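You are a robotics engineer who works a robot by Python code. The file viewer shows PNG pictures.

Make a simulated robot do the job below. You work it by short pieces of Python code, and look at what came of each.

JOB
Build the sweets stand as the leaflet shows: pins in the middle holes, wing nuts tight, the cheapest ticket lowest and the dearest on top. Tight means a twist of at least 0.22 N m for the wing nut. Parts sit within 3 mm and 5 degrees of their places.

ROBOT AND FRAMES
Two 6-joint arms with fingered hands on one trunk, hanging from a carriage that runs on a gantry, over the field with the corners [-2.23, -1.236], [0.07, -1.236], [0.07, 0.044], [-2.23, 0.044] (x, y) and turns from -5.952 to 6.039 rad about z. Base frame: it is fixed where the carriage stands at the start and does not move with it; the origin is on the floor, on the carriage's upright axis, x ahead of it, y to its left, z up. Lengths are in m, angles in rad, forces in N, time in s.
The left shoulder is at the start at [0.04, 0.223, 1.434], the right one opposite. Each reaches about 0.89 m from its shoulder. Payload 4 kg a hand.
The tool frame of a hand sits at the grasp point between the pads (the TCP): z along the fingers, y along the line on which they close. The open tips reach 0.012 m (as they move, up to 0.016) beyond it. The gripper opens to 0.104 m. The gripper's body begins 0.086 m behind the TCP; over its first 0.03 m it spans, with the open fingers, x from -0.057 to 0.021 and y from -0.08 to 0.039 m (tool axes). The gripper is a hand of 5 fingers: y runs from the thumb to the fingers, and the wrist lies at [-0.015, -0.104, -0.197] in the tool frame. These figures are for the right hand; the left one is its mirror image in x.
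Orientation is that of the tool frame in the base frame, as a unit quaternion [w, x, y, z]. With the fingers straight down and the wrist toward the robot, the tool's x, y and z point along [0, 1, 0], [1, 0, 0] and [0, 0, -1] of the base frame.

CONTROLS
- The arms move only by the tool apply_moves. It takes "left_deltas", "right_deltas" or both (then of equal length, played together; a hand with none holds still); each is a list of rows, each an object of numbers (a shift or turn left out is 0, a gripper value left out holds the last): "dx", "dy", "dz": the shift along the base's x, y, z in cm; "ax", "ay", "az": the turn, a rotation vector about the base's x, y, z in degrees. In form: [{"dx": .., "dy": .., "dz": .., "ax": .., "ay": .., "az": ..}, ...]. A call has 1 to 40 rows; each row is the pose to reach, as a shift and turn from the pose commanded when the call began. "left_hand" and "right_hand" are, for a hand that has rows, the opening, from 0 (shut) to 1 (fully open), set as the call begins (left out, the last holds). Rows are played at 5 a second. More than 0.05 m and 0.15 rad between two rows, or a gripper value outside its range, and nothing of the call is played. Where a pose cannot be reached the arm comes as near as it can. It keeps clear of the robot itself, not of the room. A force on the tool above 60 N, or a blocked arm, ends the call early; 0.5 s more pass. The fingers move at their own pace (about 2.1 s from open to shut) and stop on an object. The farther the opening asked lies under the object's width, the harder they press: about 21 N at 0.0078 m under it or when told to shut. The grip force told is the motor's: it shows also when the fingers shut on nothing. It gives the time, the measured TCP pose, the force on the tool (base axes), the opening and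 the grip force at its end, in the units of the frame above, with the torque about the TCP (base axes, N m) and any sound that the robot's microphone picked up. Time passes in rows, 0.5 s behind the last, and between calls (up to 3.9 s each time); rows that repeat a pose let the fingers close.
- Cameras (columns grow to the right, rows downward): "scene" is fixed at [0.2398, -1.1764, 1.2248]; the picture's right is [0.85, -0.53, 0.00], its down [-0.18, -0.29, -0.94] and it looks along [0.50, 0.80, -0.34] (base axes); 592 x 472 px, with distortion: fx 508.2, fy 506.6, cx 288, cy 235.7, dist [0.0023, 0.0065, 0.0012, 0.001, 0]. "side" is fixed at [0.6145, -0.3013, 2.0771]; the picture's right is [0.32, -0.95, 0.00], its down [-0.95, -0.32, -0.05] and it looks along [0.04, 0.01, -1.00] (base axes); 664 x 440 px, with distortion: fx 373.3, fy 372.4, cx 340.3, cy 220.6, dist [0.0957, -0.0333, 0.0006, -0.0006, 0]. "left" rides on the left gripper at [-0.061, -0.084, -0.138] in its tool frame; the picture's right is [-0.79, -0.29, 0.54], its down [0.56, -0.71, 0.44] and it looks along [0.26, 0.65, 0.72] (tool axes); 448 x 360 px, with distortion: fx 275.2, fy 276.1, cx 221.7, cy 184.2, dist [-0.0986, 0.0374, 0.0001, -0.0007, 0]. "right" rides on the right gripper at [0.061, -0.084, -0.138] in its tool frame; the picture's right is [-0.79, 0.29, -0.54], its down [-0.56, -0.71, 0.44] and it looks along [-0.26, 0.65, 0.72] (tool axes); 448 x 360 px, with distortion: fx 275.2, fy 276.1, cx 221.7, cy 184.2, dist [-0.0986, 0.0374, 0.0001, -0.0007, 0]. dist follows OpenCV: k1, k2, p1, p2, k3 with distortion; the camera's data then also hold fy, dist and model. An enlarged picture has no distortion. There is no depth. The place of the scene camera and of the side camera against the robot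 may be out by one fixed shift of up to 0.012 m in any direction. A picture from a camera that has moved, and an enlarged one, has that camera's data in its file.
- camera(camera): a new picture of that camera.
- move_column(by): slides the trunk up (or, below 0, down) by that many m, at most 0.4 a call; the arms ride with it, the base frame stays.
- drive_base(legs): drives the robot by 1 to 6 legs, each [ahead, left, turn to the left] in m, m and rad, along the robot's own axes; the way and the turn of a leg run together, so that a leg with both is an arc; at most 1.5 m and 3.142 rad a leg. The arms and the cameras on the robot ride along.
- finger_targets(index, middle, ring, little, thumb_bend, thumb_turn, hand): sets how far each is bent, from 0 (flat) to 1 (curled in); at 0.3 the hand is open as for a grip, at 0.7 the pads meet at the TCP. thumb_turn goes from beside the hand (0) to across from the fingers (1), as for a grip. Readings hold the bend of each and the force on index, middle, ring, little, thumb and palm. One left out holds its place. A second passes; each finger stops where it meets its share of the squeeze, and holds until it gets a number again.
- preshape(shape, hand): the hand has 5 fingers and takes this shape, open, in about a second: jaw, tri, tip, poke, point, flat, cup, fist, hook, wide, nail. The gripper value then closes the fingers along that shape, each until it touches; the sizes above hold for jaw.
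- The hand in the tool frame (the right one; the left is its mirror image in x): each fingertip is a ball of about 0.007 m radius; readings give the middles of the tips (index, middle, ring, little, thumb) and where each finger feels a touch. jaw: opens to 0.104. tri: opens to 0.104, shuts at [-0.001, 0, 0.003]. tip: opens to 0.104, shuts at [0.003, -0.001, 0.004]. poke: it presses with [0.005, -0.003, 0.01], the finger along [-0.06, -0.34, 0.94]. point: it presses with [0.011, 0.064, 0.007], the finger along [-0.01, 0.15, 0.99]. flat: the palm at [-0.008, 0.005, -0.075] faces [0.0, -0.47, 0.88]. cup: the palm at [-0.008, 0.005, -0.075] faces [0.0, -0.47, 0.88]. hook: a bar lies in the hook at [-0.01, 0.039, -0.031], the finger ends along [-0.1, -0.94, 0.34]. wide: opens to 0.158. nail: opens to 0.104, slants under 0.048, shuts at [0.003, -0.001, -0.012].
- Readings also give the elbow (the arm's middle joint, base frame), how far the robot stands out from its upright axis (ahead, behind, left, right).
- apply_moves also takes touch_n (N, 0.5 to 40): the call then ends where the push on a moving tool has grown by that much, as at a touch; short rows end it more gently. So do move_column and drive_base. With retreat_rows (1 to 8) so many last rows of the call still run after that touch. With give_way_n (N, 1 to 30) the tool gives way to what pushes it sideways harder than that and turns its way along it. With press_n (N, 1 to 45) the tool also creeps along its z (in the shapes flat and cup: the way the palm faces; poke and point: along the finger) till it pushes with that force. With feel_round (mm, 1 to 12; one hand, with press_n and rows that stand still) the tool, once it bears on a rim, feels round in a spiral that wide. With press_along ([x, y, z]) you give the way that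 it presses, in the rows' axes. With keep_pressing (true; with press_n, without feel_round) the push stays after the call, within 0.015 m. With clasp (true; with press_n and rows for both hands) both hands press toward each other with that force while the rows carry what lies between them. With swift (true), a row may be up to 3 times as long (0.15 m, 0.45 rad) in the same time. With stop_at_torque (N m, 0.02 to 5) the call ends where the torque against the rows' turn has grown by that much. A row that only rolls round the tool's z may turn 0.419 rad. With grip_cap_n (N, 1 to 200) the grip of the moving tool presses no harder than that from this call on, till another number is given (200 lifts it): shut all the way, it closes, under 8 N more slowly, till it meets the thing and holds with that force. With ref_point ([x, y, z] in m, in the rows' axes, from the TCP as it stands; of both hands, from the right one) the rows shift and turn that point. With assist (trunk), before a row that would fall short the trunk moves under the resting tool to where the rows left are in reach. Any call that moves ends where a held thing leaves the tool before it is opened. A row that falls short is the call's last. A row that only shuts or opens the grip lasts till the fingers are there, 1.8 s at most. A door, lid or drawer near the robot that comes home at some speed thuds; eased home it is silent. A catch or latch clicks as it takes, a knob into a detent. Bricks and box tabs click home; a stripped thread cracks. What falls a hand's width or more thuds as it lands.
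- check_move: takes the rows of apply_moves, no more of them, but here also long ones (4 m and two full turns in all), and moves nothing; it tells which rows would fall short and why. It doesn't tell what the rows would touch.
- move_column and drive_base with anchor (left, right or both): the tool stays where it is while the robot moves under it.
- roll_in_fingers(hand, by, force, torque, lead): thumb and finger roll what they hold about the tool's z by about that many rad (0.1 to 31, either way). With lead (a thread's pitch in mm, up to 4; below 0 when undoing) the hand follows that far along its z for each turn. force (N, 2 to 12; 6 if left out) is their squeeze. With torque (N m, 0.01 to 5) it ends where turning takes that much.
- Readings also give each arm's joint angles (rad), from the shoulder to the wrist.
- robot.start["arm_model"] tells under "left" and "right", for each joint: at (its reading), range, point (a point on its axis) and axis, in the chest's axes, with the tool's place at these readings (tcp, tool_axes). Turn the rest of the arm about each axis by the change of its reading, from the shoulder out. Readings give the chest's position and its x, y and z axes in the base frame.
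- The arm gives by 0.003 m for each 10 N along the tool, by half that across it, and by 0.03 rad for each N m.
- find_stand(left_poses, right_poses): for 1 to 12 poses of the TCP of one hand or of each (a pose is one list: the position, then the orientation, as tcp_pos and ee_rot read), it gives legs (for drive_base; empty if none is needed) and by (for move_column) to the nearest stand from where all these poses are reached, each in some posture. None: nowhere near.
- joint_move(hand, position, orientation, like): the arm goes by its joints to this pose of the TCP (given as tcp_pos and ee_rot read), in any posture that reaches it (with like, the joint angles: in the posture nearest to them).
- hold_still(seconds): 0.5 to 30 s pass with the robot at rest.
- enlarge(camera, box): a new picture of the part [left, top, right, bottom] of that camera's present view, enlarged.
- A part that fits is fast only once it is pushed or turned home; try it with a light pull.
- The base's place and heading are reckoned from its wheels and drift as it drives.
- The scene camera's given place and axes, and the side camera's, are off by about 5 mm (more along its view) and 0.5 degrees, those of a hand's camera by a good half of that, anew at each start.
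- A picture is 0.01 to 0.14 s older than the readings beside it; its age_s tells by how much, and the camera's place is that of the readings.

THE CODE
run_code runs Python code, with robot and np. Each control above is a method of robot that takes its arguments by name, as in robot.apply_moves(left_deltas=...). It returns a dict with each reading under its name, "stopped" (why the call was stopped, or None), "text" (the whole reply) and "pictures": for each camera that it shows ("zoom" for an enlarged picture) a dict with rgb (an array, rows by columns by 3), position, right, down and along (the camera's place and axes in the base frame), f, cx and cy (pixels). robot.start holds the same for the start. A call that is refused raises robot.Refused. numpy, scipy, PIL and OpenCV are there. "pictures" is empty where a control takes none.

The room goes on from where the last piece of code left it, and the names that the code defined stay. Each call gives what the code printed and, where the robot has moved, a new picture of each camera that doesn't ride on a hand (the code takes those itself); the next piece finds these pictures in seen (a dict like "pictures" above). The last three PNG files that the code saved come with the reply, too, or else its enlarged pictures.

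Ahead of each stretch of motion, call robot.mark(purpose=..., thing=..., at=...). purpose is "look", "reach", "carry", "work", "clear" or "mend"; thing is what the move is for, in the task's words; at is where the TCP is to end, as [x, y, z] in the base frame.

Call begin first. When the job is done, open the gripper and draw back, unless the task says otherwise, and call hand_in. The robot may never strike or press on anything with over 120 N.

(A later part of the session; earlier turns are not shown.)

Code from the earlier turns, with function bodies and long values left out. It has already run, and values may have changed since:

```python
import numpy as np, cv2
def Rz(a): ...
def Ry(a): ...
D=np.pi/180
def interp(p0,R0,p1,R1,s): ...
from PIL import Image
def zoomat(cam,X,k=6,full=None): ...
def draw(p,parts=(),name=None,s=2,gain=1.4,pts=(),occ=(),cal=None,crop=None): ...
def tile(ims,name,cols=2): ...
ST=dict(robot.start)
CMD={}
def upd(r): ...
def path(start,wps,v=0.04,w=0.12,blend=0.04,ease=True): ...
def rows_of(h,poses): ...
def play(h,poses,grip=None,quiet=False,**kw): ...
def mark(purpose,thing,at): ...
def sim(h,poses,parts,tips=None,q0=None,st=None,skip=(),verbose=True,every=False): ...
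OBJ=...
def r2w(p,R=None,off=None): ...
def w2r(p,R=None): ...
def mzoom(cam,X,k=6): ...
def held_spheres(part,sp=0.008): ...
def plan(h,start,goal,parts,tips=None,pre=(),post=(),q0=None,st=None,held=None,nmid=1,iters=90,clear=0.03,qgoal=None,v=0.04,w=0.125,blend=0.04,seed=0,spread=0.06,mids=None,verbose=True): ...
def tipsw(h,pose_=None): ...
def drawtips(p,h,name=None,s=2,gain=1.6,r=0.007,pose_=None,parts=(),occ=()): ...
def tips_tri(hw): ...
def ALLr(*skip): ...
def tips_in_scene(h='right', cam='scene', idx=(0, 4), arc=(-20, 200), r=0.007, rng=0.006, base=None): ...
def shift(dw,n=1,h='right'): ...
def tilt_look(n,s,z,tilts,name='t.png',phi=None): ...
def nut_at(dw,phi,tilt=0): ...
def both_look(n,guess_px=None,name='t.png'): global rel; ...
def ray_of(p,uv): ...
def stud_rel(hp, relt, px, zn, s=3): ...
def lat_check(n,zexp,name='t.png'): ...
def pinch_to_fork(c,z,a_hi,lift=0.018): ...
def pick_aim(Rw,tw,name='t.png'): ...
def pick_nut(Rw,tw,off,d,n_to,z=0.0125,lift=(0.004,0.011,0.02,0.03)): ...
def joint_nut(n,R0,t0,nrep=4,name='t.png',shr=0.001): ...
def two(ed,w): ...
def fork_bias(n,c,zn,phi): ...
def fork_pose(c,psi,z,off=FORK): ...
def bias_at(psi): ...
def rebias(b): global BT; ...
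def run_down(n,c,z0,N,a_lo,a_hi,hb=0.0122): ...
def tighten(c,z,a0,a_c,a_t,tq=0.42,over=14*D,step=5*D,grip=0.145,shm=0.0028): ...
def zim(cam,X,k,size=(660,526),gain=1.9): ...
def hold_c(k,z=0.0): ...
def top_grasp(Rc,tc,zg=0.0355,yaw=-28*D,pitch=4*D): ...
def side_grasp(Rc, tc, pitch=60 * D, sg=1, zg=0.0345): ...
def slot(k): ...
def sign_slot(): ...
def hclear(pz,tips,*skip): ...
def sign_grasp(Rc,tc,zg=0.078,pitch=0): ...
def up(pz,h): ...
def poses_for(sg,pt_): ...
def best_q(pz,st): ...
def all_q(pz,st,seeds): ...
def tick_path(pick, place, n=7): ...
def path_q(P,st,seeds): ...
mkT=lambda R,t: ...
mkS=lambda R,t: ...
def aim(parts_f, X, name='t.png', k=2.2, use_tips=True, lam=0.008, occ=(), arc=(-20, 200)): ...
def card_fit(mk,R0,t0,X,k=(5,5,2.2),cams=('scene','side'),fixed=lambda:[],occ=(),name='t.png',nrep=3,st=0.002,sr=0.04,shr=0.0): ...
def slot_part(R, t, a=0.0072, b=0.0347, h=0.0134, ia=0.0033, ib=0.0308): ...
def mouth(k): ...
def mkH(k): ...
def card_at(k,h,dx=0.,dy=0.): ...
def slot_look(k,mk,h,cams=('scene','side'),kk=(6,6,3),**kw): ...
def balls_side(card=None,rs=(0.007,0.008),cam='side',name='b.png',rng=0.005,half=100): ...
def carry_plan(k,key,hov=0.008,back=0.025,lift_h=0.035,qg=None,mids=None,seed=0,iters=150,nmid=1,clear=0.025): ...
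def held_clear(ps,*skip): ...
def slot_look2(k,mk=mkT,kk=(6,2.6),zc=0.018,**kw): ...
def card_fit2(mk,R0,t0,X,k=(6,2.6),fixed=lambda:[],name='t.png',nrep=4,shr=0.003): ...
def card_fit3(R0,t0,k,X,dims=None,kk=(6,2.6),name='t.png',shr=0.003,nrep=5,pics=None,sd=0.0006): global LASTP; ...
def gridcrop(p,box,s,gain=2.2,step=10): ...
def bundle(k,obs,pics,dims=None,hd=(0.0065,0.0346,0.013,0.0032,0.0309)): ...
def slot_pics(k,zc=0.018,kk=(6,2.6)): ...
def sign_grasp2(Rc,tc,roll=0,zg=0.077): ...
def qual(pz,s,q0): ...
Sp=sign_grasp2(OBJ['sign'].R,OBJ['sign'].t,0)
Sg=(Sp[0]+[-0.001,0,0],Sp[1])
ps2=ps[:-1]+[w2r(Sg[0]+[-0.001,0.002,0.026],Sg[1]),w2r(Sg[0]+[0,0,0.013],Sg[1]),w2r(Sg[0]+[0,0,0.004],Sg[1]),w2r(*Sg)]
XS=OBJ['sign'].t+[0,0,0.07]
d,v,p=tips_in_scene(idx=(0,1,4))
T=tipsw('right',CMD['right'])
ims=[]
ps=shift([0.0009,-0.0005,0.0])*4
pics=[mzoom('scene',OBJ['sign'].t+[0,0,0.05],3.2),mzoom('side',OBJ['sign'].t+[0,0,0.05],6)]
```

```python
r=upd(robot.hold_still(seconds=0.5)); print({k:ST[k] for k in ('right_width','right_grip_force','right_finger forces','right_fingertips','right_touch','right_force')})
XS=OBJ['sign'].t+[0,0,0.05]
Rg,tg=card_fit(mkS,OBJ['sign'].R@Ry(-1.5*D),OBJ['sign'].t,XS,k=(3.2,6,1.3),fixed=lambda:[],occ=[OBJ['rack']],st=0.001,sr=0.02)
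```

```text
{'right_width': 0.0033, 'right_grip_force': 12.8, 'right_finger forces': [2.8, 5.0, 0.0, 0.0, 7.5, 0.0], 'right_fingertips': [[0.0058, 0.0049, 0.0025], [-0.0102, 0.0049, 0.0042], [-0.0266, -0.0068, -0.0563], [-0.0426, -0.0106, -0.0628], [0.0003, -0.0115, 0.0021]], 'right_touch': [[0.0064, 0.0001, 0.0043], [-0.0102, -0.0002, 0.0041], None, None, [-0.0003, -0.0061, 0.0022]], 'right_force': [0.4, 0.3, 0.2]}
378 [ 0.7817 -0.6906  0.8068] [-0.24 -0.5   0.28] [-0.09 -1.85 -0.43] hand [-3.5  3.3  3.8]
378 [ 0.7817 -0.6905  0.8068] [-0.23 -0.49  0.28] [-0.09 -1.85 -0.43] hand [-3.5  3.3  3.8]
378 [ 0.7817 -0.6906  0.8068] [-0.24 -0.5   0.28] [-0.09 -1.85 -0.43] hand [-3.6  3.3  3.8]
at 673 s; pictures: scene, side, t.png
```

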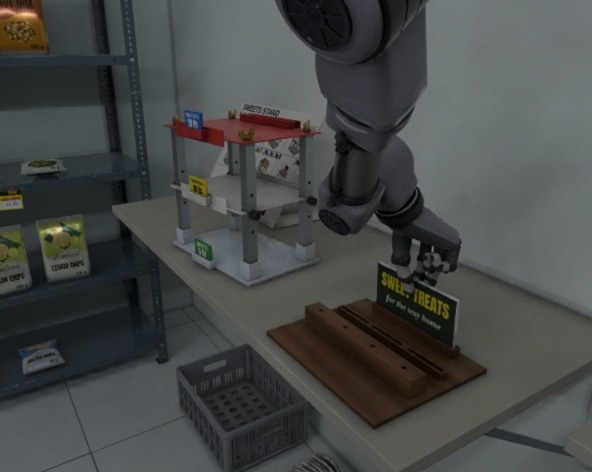

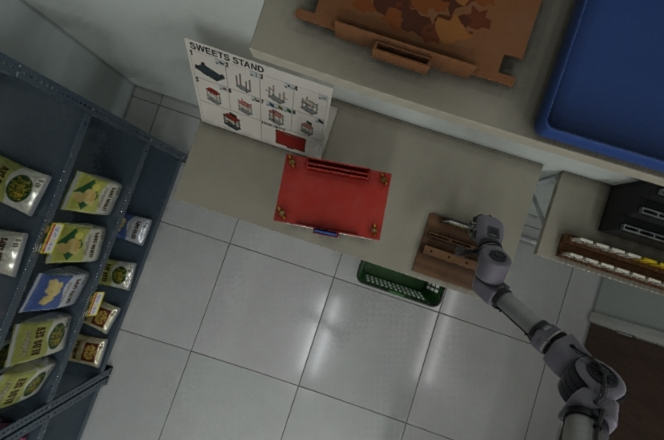

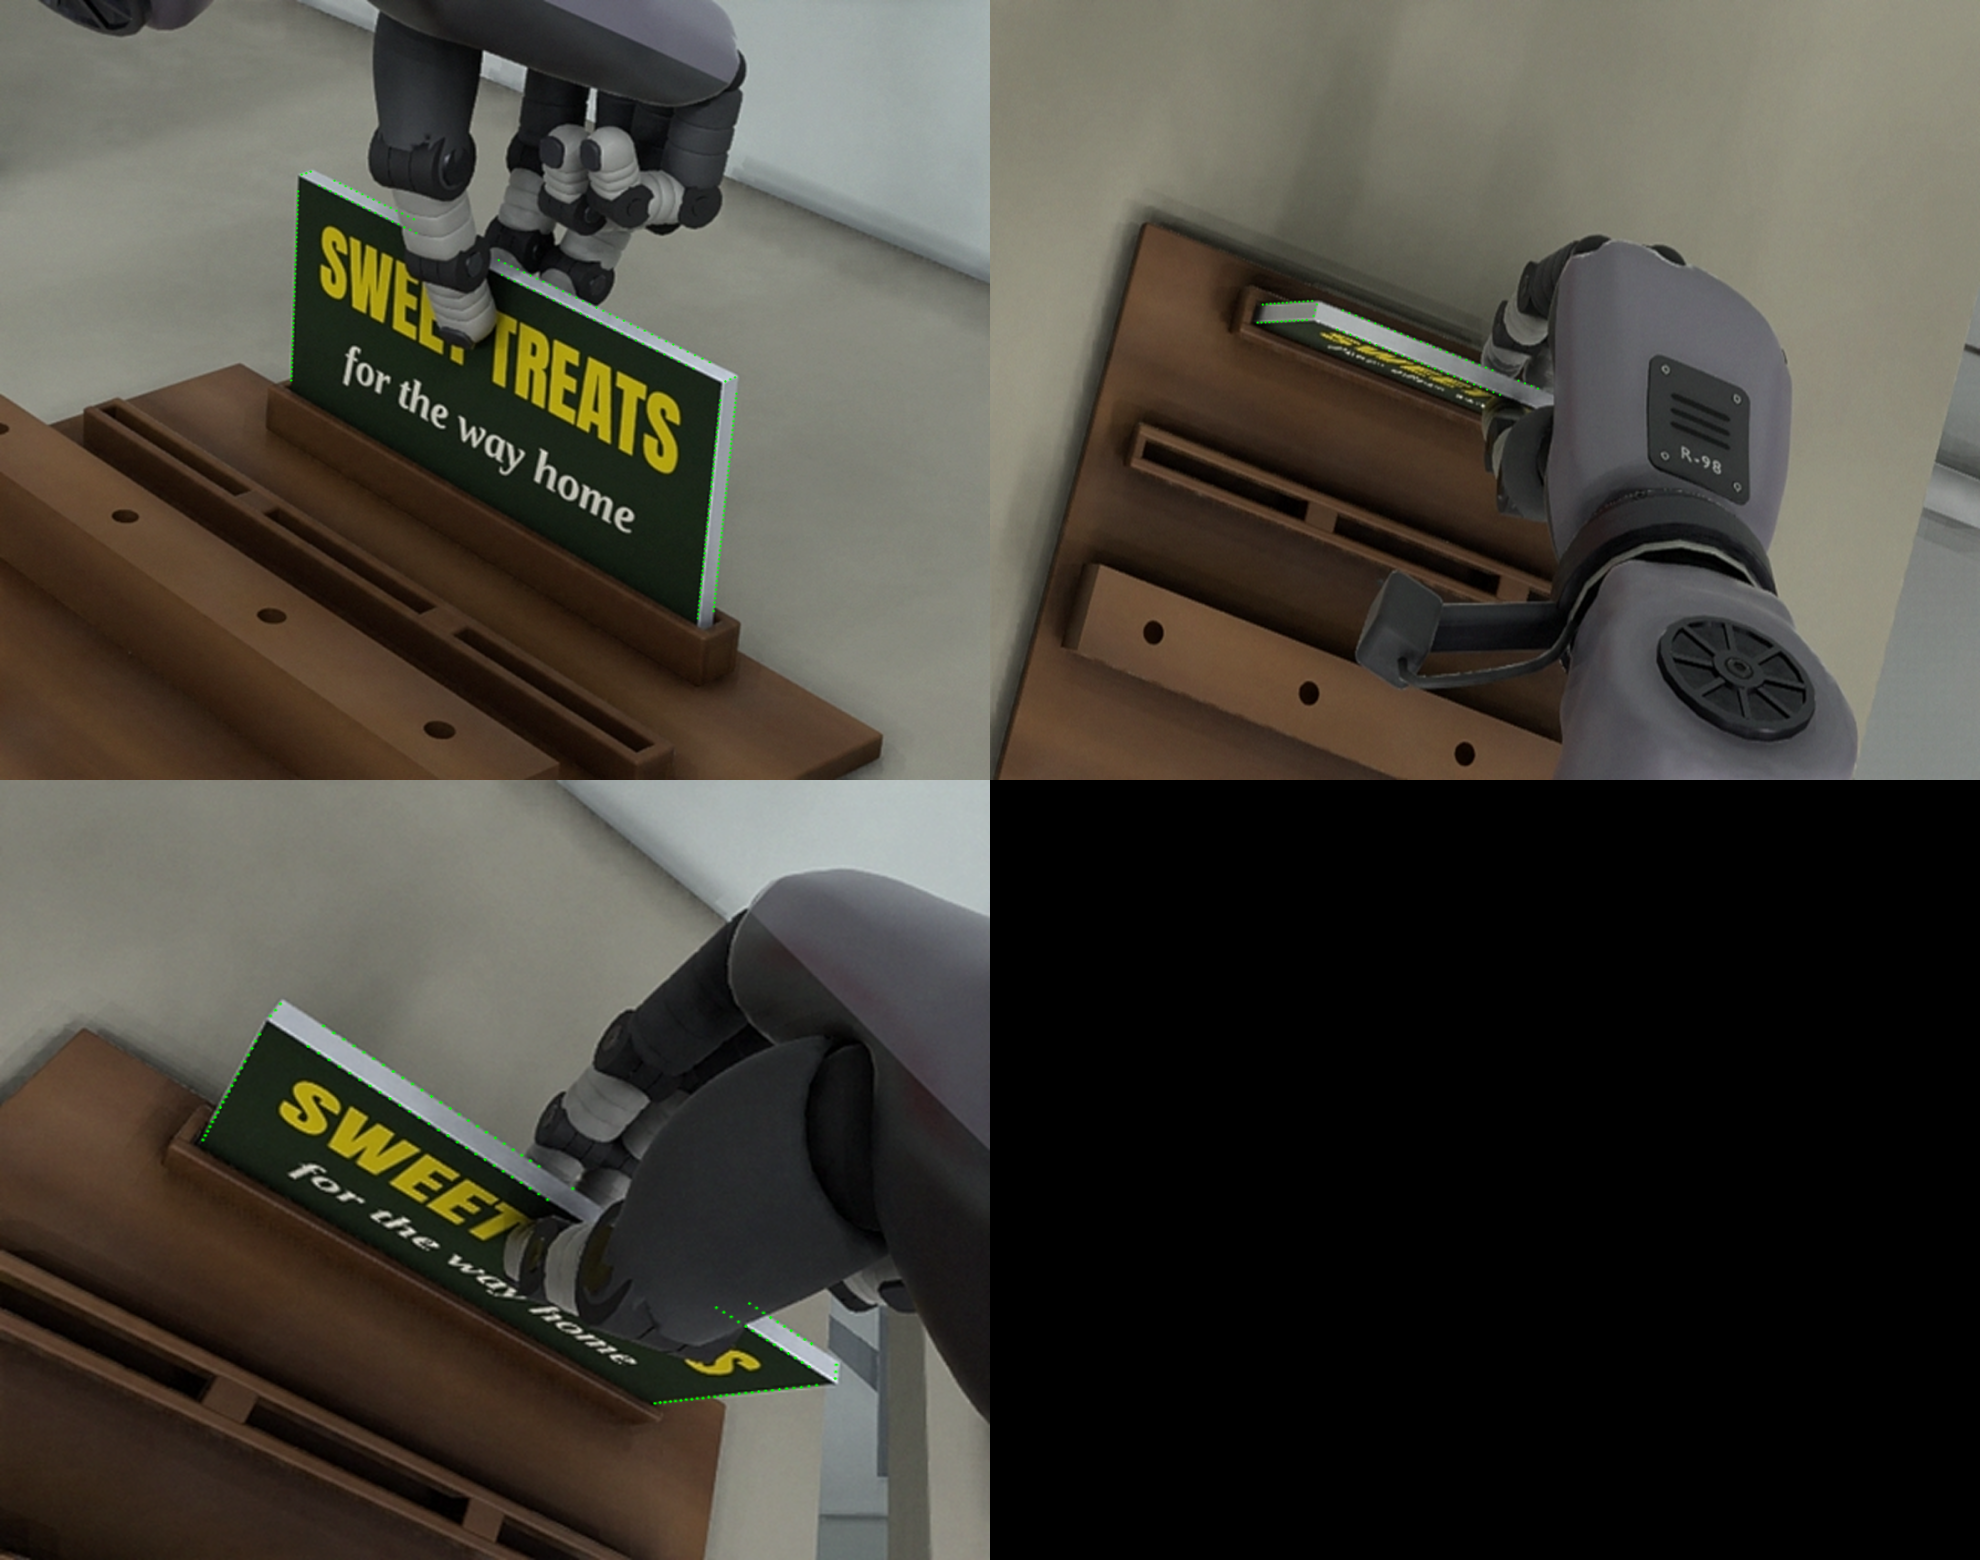

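```python
pc,Rc_=r2w(*CMD['right']); rel=(Rc_.T@Rg,Rc_.T@(tg-pc)); OFFN=np.zeros(3)
held=held_spheres(mkS(*rel),0.012); tpsS=ST['right_fingertips']
p0,R0=CMD['right']; u=np.array([-0.02,0,1.0])
lift=[(p0+u*h,R0) for h in (0.003,0.008,0.016,0.028)]
relv=(Rc_.T@Rz(-0.43*D)@np.eye(3),Rc_.T@(np.array([tg[0]-0.0025,tg[1],tg[2]])-pc))  # as it will hang
rel_=rel; rel=relv; g=card_at('sign',0.012); a=card_at('sign',0.035,0,-0.035)
ps,q=plan('right',lift[-1],g,ALLr('sign'),tpsS,held=held,pre=[(p0+u*0.06+[0,0.004,0],R0)],post=[a],qgoal=np.array([0.88,0.37,0.85,-0.28,-1.37,0.93]),iters=200,nmid=1,clear=0.035,v=0.035)
ps=lift+ps; print(np.array([p for p,R in ps]).round(3)); sim('right',ps,ALLr('sign'),tpsS); print(held_clear(ps,'sign'))
print(robot.check_move(right_deltas=rows_of('right',ps))['text'][:100])
```

```text
plan cost 0.86 rows 20 qual 0.052 dq 0.19 tight 9 (0.03545842850677698, 'red', 'held') min 0.0118 q [ 0.86  0.37  0.87 -0.27 -1.36  0.92] mid [array([ 0.902, -0.375,  1.188])]
[[ 0.779 -0.685  0.89 ]
 [ 0.778 -0.685  0.895]
 [ 0.778 -0.685  0.903]
 [ 0.778 -0.685  0.915]
 [ 0.778 -0.683  0.928]
 [ 0.781 -0.672  0.951]
 [ 0.791 -0.648  0.973]
 [ 0.801 -0.623  0.993]
 [ 0.811 -0.597  1.013]
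 [ 0.822 -0.572  1.033]
 [ 0.832 -0.546  1.053]
 [ 0.842 -0.521  1.073]
 [ 0.853 -0.496  1.093]
 [ 0.863 -0.47   1.113]
 [ 0.873 -0.445  1.132]
 [ 0.884 -0.419  1.152]
 [ 0.893 -0.394  1.172]
 [ 0.887 -0.364  1.187]
 [ 0.866 -0.339  1.193]
 [ 0.842 -0.315  1.196]
 [ 0.818 -0.291  1.2  ]
 [ 0.798 -0.264  1.198]
 [ 0.79  -0.242  1.188]
 [ 0.789 -0.231  1.181]]
{'n': 24, 'err': np.float64(0.0001), 'margin': np.float64(0.41), 'sigma': np.float64(0.052), 'dq': np.float64(0.16), 'clear': (0, 0.0538, 'rack', 'tip'), 'q': array([ 0.86,  0.37,  0.87, -0.27, -1.36,  0.92])}
[-6, -6, -2, 10, 22, 45, 67, 88, 110, 111, 92, 69, 48, 36, 42, 54, 67, 68, 51, 37, 31, 29, 19, 12]
every row is in reach
right fingertips at the last pose, as now bent (base frame): [[0.793, -0.223,
at 673 s; pictures: scene, side
```

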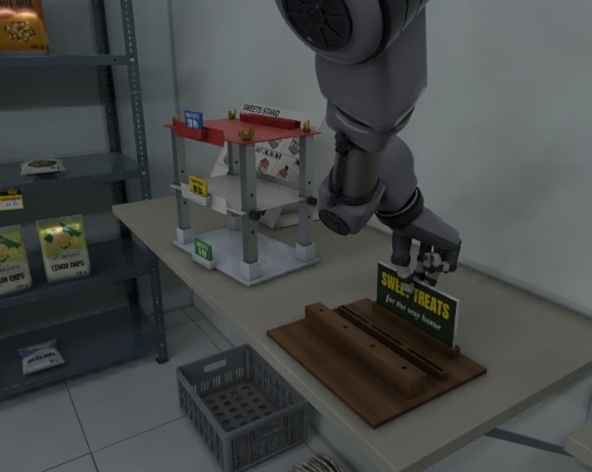

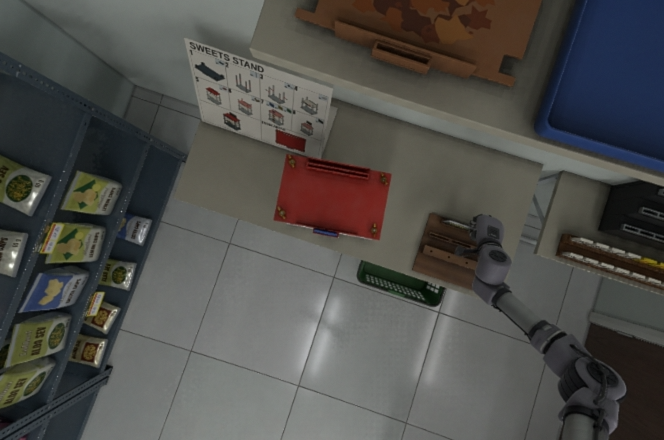

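```python
for mid in ((0.78,-0.52,1.19),(0.80,-0.51,1.19),(0.82,-0.50,1.19),(0.84,-0.49,1.19),(0.80,-0.49,1.2)):
    M=(np.array(mid),interp(*lift[-1],*g,0.5)[1])
    P=lift+path(lift[-1],[(p0+u*0.06+[0,0.004,0],R0),M,a,g],v=0.035,w=0.12,blend=0.05)
    s=sim('right',P,ALLr('sign'),tpsS); print(mid,min(held_clear(P[5:-2],'sign')))
```

```text
{'n': 24, 'err': np.float64(0.0987), 'margin': np.float64(0.08), 'sigma': np.float64(0.0), 'dq': np.float64(0.43), 'clear': (0, 0.0538, 'rack', 'tip'), 'q': array([ 0.86,  0.37,  0.87, -0.27, -1.36,  0.92])}
(0.78, -0.52, 1.19) 27
{'n': 24, 'err': np.float64(0.1012), 'margin': np.float64(0.06), 'sigma': np.float64(0.0), 'dq': np.float64(0.42), 'clear': (0, 0.0538, 'rack', 'tip'), 'q': array([ 0.86,  0.37,  0.87, -0.27, -1.36,  0.92])}
(0.8, -0.51, 1.19) 25
{'n': 23, 'err': np.float64(0.0838), 'margin': np.float64(0.0), 'sigma': np.float64(0.0), 'dq': np.float64(0.38), 'clear': (0, 0.0538, 'rack', 'tip'), 'q': array([-1.15,  2.57,  1.21,  1.7 , -0.52,  1.92])}
(0.82, -0.5, 1.19) 24
{'n': 24, 'err': np.float64(0.0738), 'margin': np.float64(0.0), 'sigma': np.float64(0.005), 'dq': np.float64(0.22), 'clear': (0, 0.0538, 'rack', 'tip'), 'q': array([-1.15,  2.57,  1.21,  1.7 , -0.52,  1.92])}
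(0.84, -0.49, 1.19) 24
{'n': 23, 'err': np.float64(0.0785), 'margin': np.float64(0.08), 'sigma': np.float64(0.0), 'dq': np.float64(0.43), 'clear': (0, 0.0538, 'rack', 'tip'), 'q': array([ 0.86,  0.37,  0.87, -0.27, -1.36,  0.92])}
(0.8, -0.49, 1.2) 30
at 673 s; pictures: none, as the robot has not moved
```

```python
mark('carry','sign SWEET TREATS',card_at('sign',-0.0175)[0])
r=play('right',lift); print(ST['right_fingertips'])
pc,Rc_=r2w(*CMD['right'])
Rg,tg=card_fit(mkS,Rc_@rel[0],pc+Rc_@rel[1],OBJ['sign'].t+[0,0,0.07],k=(3.2,6,1.3),fixed=lambda:[],occ=[OBJ['rack']],st=0.002,sr=0.05)
```

```text
t=674.4 right p [ 0.778  -0.6844  0.9131] err mm [-0.1  0.3 -1.9] deg [ 0.16 -0.05 -0.31] F [-0.7, -1.1, 0.7] T [0.0, 0.03, -0.02] w 0.0031 g 13.2 ff [5.4, 6.1, 0.1, 0.0, 11.4, 0.0] q [-0.62  0.82  1.36  0.02 -0.72  1.79] chest z 1.5057 stopped None
    {'right_touch': [[0.0058, 0.0008, 0.0031], [-0.0096, -0.0001, 0.004], None, None, [0.0003, -0.0065, 0.002]], "right joints allow a turn about the tool's z of": [1.92, -0.698]}
[[0.0066, 0.0066, 0.0024], [-0.0097, 0.0043, 0.0037], [-0.027, -0.0041, -0.0656], [-0.0428, -0.0077, -0.0696], [-0.0002, -0.0114, 0.0013]]
506 [ 0.7799 -0.6895  0.8337] [ 1.25  1.03 -1.05] [ 1.16  0.12 -5.76] hand [-0.3  2.7 -0.7]
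535 [ 0.78   -0.6895  0.8337] [ 1.32  1.09 -1.04] [ 1.19  0.08 -5.75] hand [-2.4  2.5  2.2]
507 [ 0.78   -0.6895  0.8338] [ 1.33  1.09 -0.96] [ 1.23  0.05 -5.76] hand [-0.8 -1.2 -0.6]
at 674 s; pictures: scene, side, t.png
```

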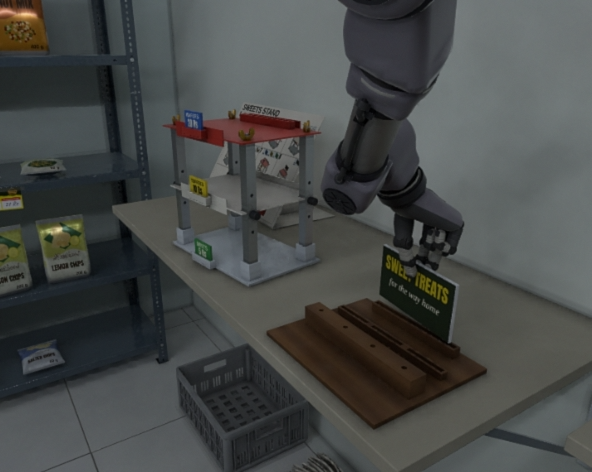

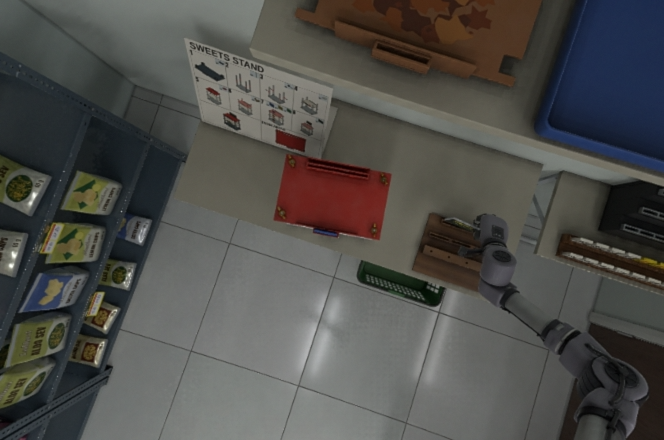

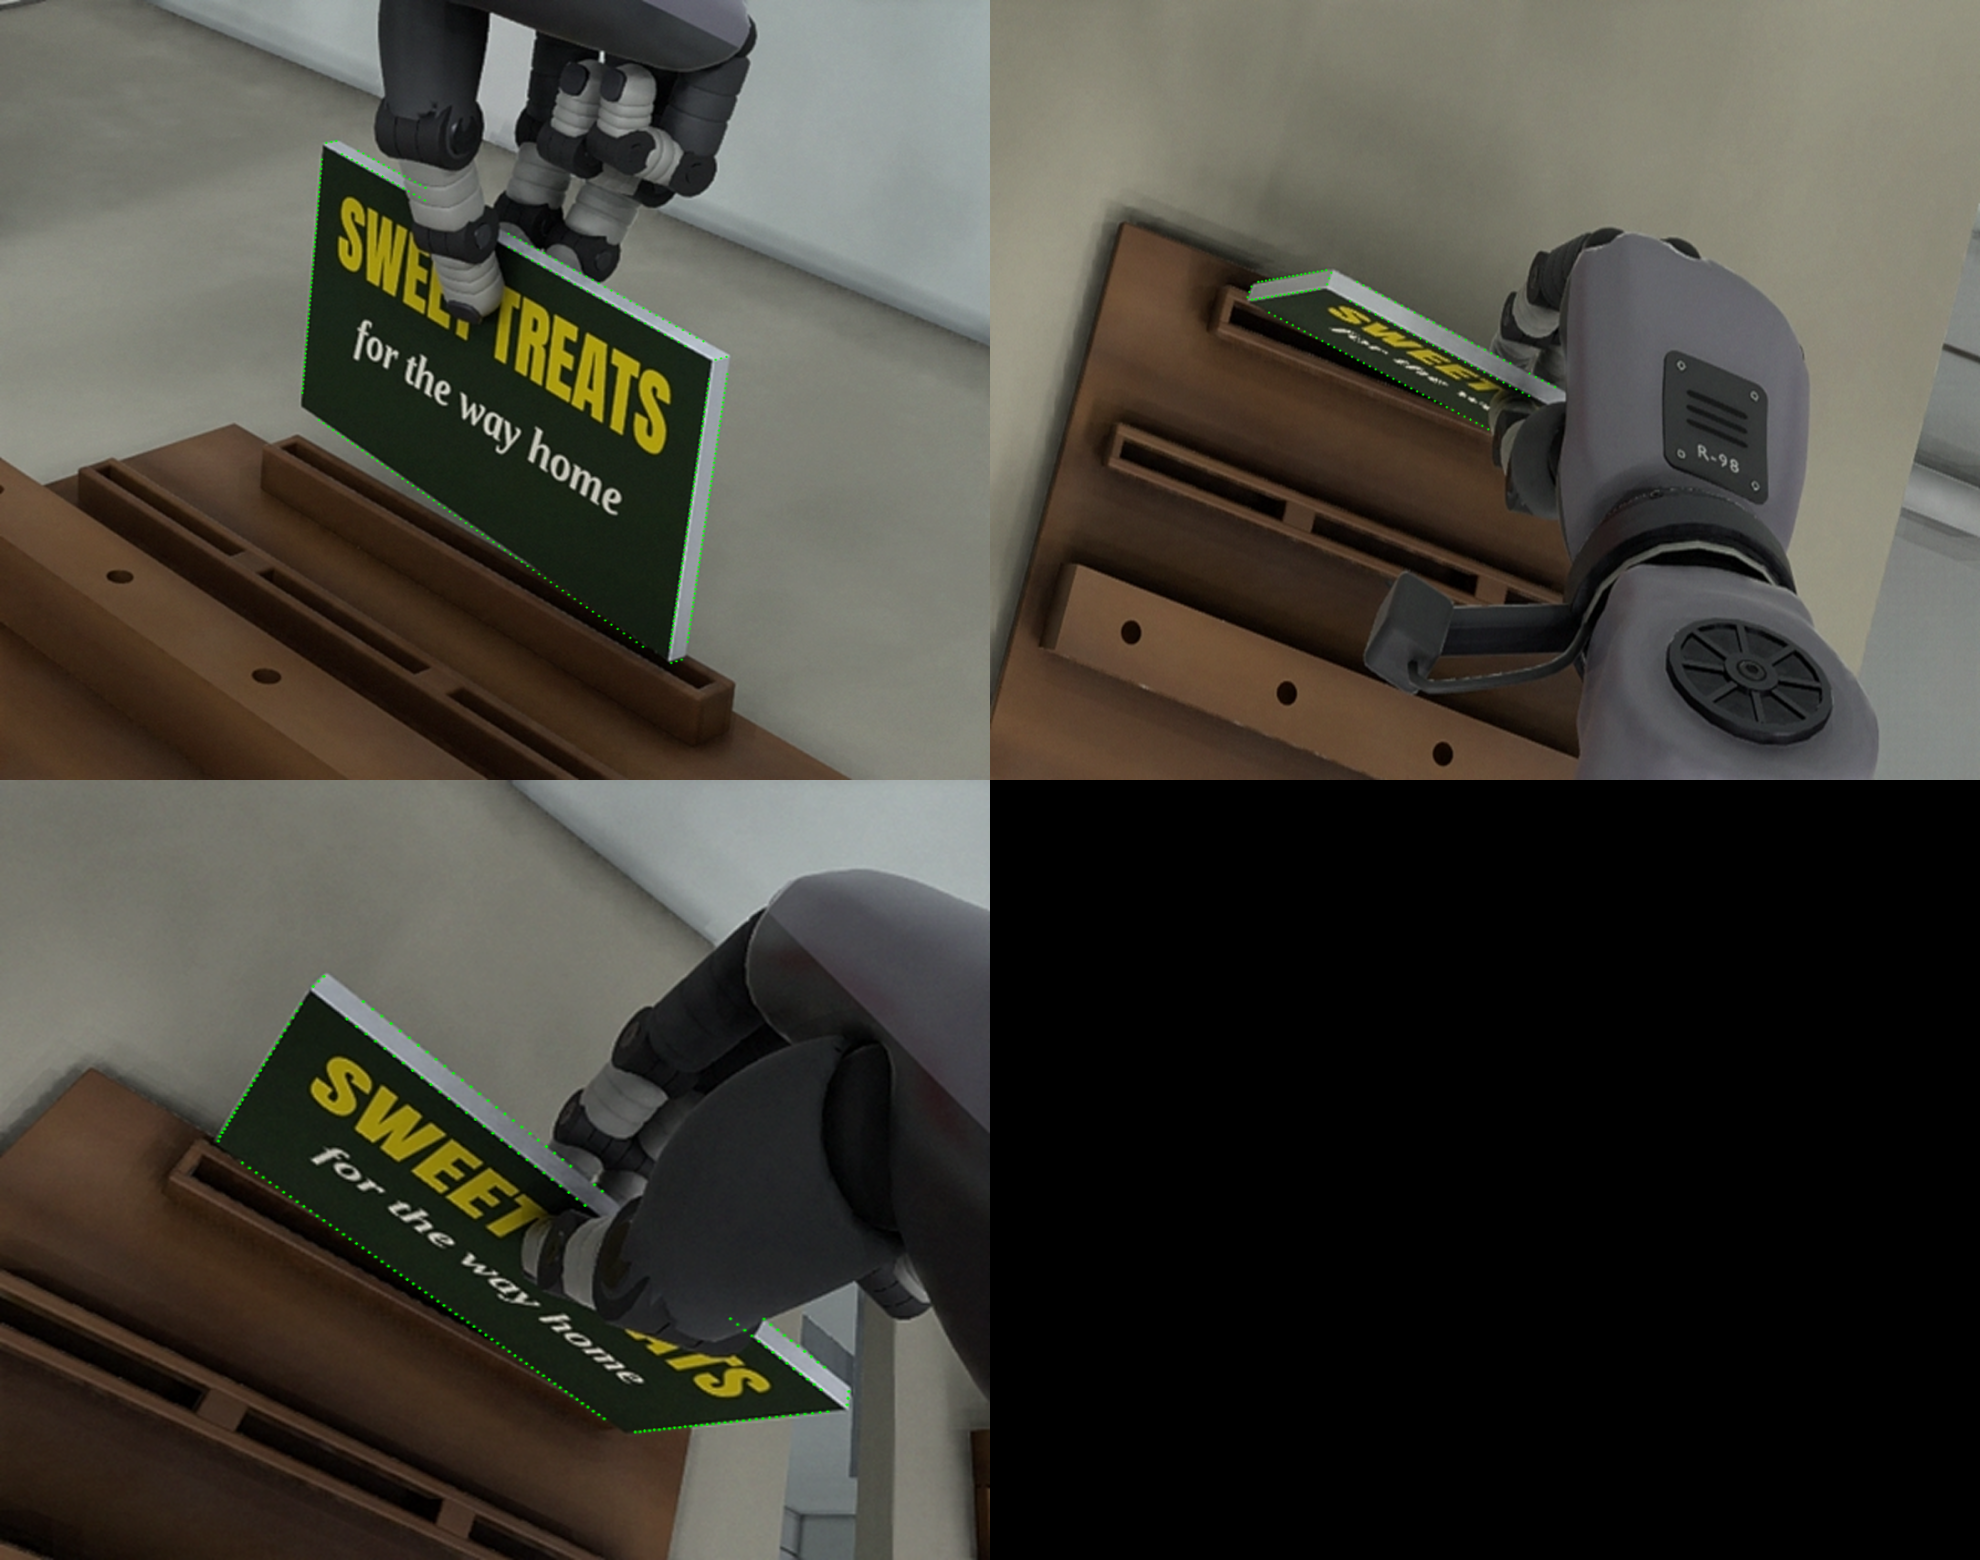

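```python
rel=(Rc_.T@Rg,Rc_.T@(tg-pc)); held=held_spheres(mkS(*rel),0.012); tpsS=ST['right_fingertips']
g=card_at('sign',0.009); a=card_at('sign',0.033,0.008,-0.035); p0,R0=CMD['right']
ps,q=plan('right',CMD['right'],g,ALLr('sign'),tpsS,held=held,pre=[(p0+[0.003,0.008,0.03],R0)],post=[a],qgoal=np.array([0.88,0.37,0.85,-0.28,-1.37,0.85]),iters=220,nmid=1,clear=0.035,v=0.035,mids=[(np.array([0.895,-0.39,1.18]),interp(p0,R0,*g,0.6)[1])])
print(np.array([p for p,R in ps]).round(3)); s=sim('right',ps,ALLr('sign'),tpsS); hc=held_clear(ps,'sign'); print(hc)
ok='every row' in robot.check_move(right_deltas=rows_of('right',ps))['text']; print(ok)
```

```text
plan cost 0.84 rows 20 qual 0.059 dq 0.15 tight 16 (0.02858083074357011, 'nut3', 'held') min 0.0090 q [ 0.84  0.38  0.9  -0.23 -1.34  0.83] mid [array([ 0.902, -0.366,  1.179])]
[[ 0.779 -0.681  0.927]
 [ 0.784 -0.668  0.949]
 [ 0.794 -0.644  0.97 ]
 [ 0.804 -0.618  0.989]
 [ 0.814 -0.593  1.008]
 [ 0.824 -0.567  1.028]
 [ 0.833 -0.542  1.047]
 [ 0.843 -0.516  1.066]
 [ 0.853 -0.491  1.085]
 [ 0.863 -0.465  1.105]
 [ 0.873 -0.44   1.124]
 [ 0.883 -0.414  1.143]
 [ 0.892 -0.388  1.162]
 [ 0.889 -0.36   1.179]
 [ 0.869 -0.334  1.187]
 [ 0.846 -0.311  1.192]
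 [ 0.823 -0.287  1.197]
 [ 0.802 -0.262  1.197]
 [ 0.791 -0.241  1.186]
 [ 0.787 -0.231  1.179]]
{'n': 20, 'err': np.float64(0.0001), 'margin': np.float64(0.44), 'sigma': np.float64(0.059), 'dq': np.float64(0.15), 'clear': (19, 0.0797, 'red', 'tip'), 'q': array([ 0.84,  0.38,  0.9 , -0.23, -1.34,  0.83])}
[20, 41, 62, 82, 102, 107, 86, 66, 46, 37, 45, 55, 65, 67, 52, 35, 29, 26, 16, 9]
True
at 674 s; pictures: scene, side
```

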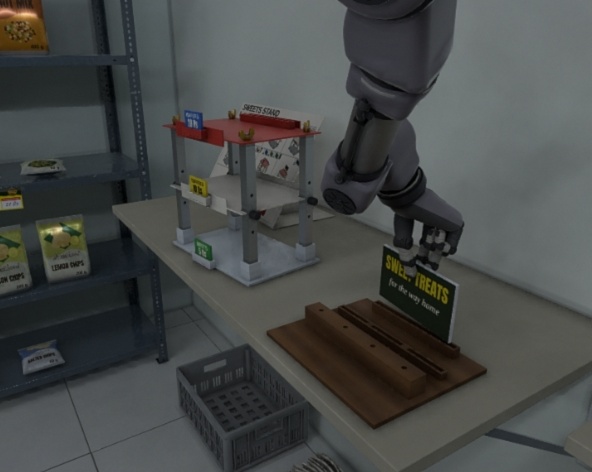

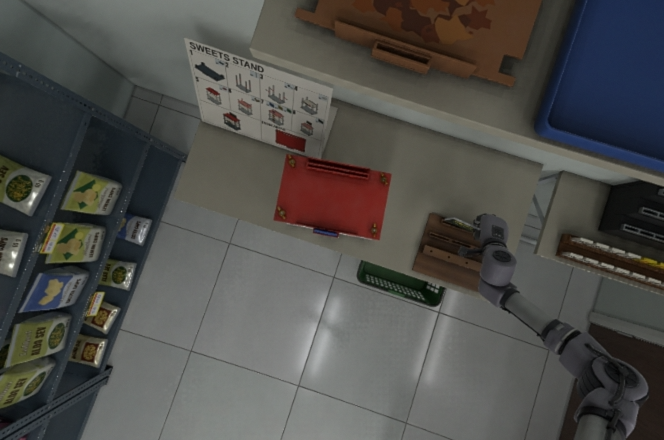

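```python
mark('carry','sign SWEET TREATS',card_at('sign',-0.0175)[0])
r=play('right',ps); print(ST['right_fingertips'])
R2,t2=slot_look('sign',mkS,0.009,kk=(4,6,1.4))
```

```text
t=678.8 right p [ 0.7901 -0.2296  1.179 ] err mm [2.7 1.2 0.2] deg [ 0.07 -0.12 -0.53] F [0.5, 0.6, -0.7] T [0.0, 0.0, 0.0] w 0.0024 g 13.7 ff [5.4, 6.4, 0.0, 0.0, 11.7, 0.0] q [ 0.85  0.38  0.88 -0.24 -1.33  0.84] chest z 1.5057 stopped None
    {'right_touch': [[0.0067, 0.001, 0.003], [-0.0096, -0.001, 0.0042], None, None, [-0.0004, -0.005, 0.0028]], "right joints allow a turn about the tool's z of": [0.524, -1.396]}
[[0.0066, 0.0066, 0.0024], [-0.0097, 0.0043, 0.0037], [-0.027, -0.0041, -0.0656], [-0.0428, -0.0077, -0.0696], [-0.0002, -0.0114, 0.0013]]
870 [ 0.7892 -0.2381  1.0992] [ 0.46 -0.55  1.7 ] [-0.24  1.17  5.52] hand [-1.2  1.8  4.6]
888 [ 0.7898 -0.2376  1.0994] [ 1.06 -0.03  1.89] [0.05 0.66 5.52] hand [-1.1  1.9  4.5]
885 [ 0.7896 -0.2378  1.0993] [ 0.87 -0.24  1.8 ] [-0.09  0.83  5.52] hand [-1.2  1.9  4.5]
off slot mm [ 1.05 -0.17 10.89] rpy [ 0.05  0.66 -2.03]
at 679 s; pictures: scene, side, t.png
```

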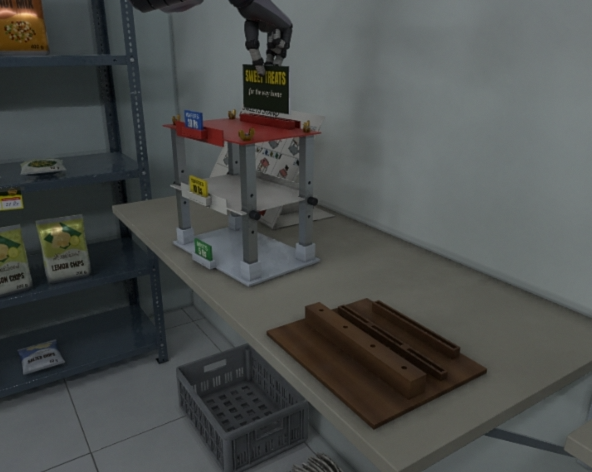

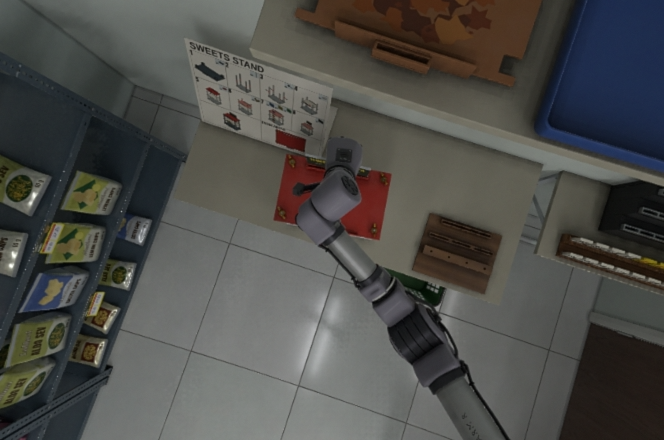

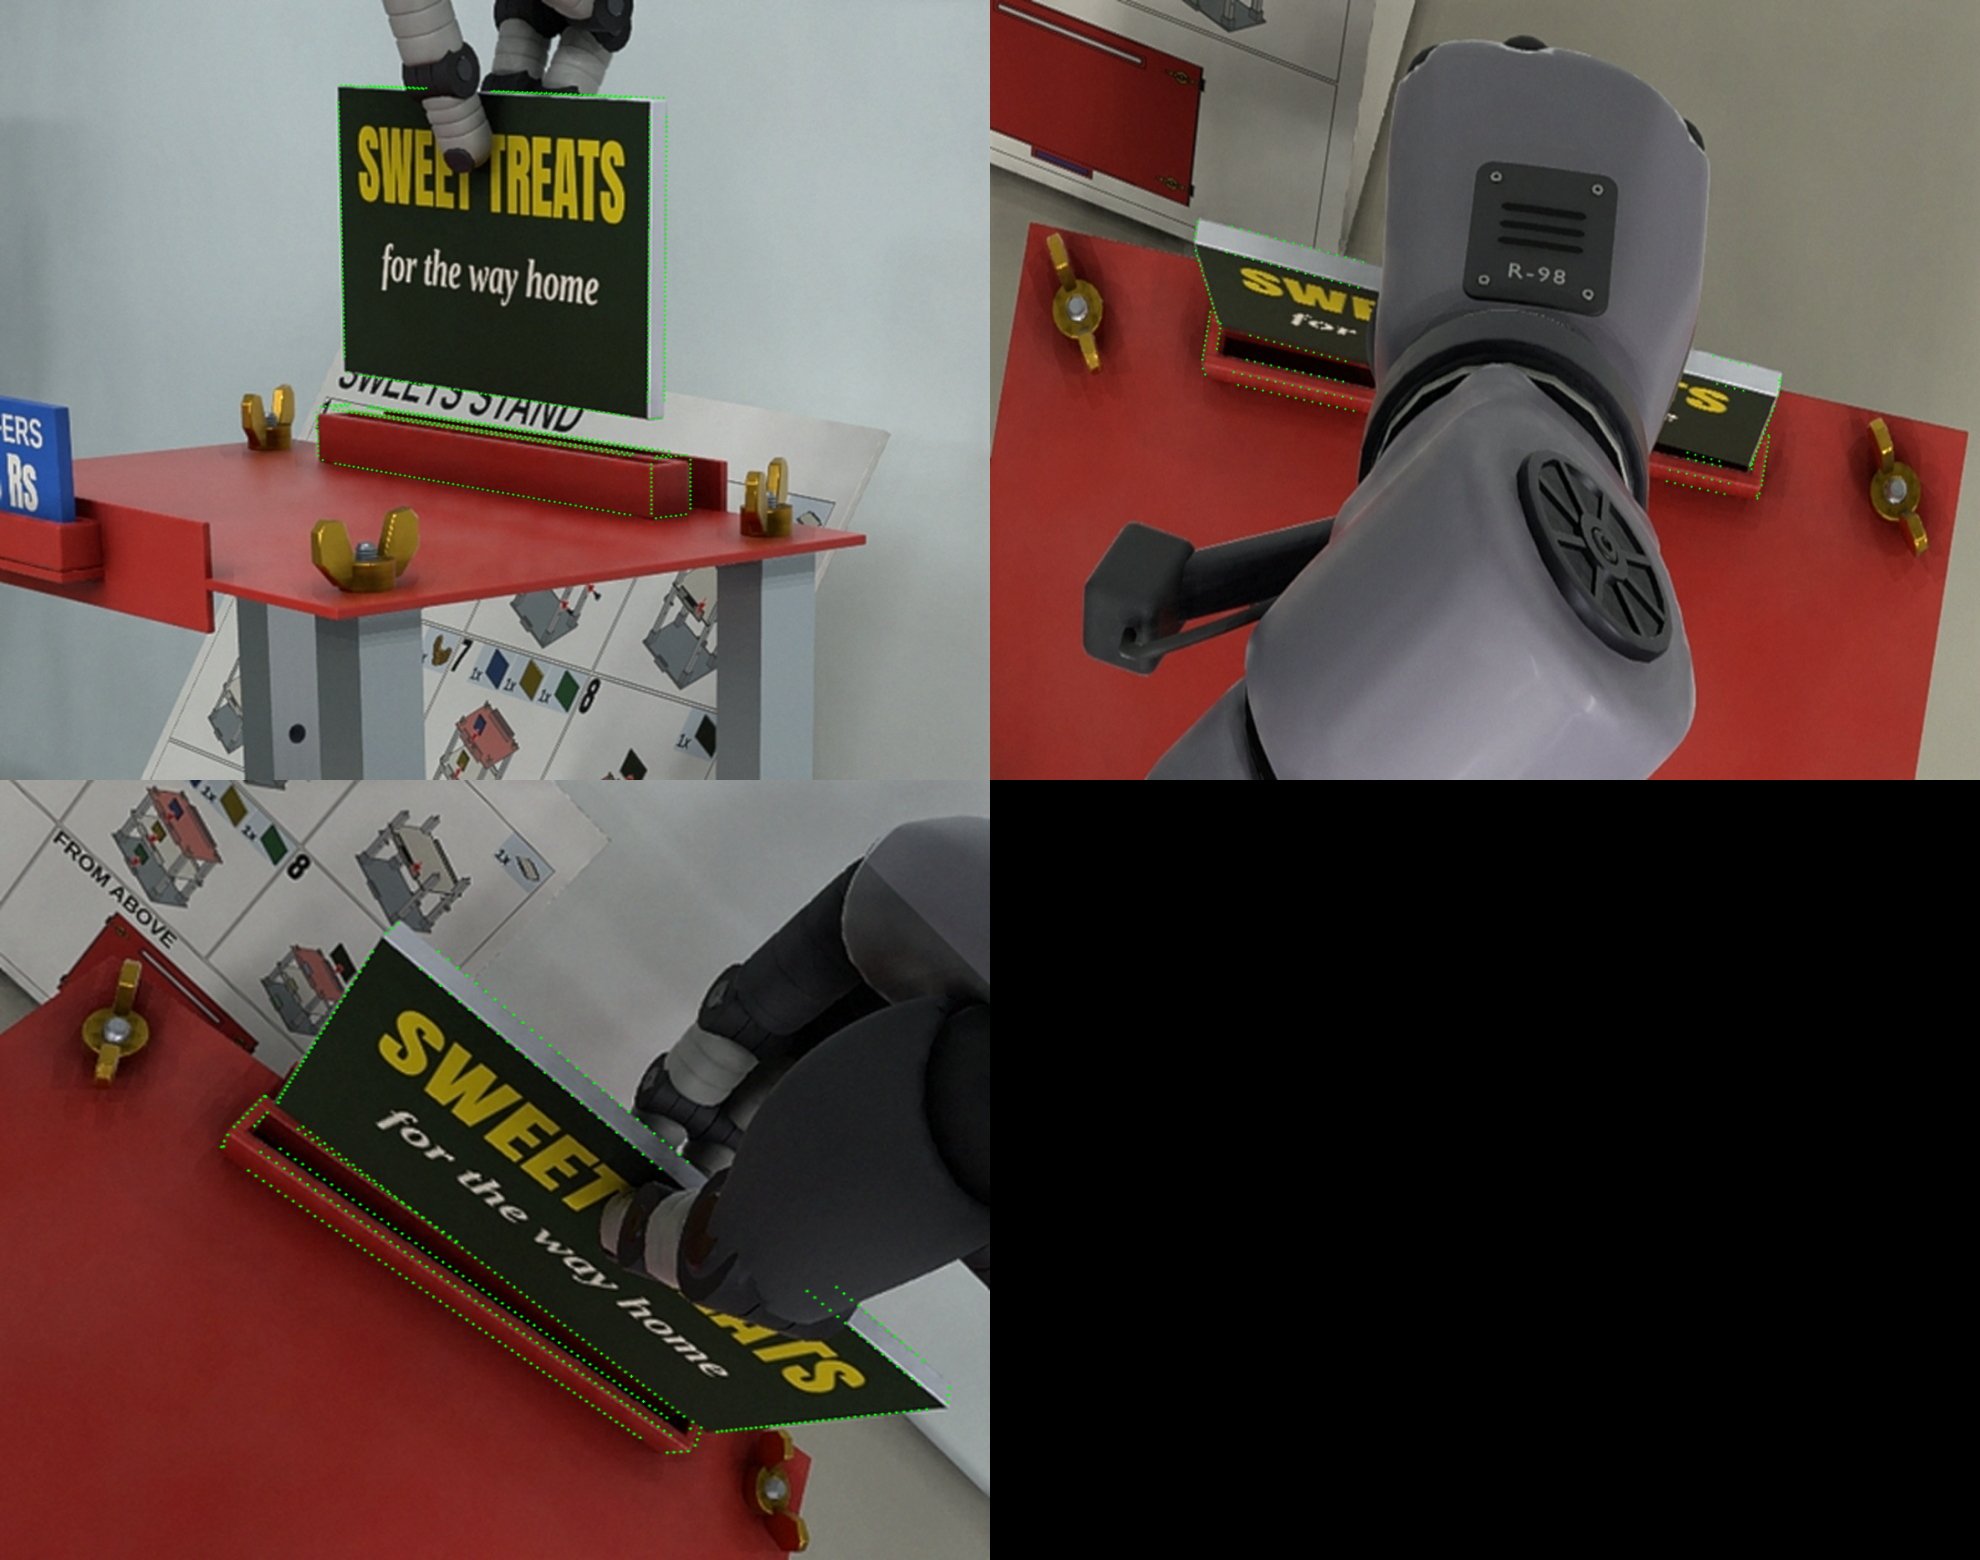

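```python
pc,Rc_=r2w(*CMD['right']); rel=(Rc_.T@R2,Rc_.T@(t2-pc))
g=card_at('sign',0.0025)
mark('carry','sign SWEET TREATS',card_at('sign',-0.0175)[0])
r=play('right',[interp(*CMD['right'],*card_at('sign',0.005),0.7),card_at('sign',0.0035),g],touch_n=3)
R2,t2=slot_look('sign',mkS,0.0025,kk=(4,6,1.4))
```

```text
t=679.9 right p [ 0.7853 -0.2313  1.17  ] err mm [-0.1 -0.5 -0.4] deg [ 0.04 -0.01 -0.35] F [-1.3, 0.0, -0.6] T [0.0, -0.02, 0.02] w 0.0021 g 12.9 ff [5.0, 6.2, 0.0, 0.0, 11.2, 0.1] q [ 0.82  0.38  0.91 -0.23 -1.31  0.81] chest z 1.5057 stopped None
    {'right_touch': [[0.0066, 0.0016, 0.0034], [-0.0088, -0.0009, 0.0037], None, None, [0.0002, -0.0055, 0.0031]], "right joints allow a turn about the tool's z of": [0.524, -1.396]}
782 [ 0.7863 -0.2382  1.0902] [-2.44 -0.56 -0.86] [-0.27  0.74  7.17] hand [-2.6  2.1  3.4]
782 [ 0.7863 -0.2381  1.0902] [-2.42 -0.53 -0.86] [-0.27  0.73  7.17] hand [-2.6  2.1  3.4]
782 [ 0.7863 -0.2381  1.0902] [-2.43 -0.54 -0.86] [-0.27  0.74  7.18] hand [-2.6  2.1  3.4]
off slot mm [-2.49 -0.24  1.64] rpy [-0.27  0.74 -0.38]
at 680 s; pictures: scene, side, t.png
```

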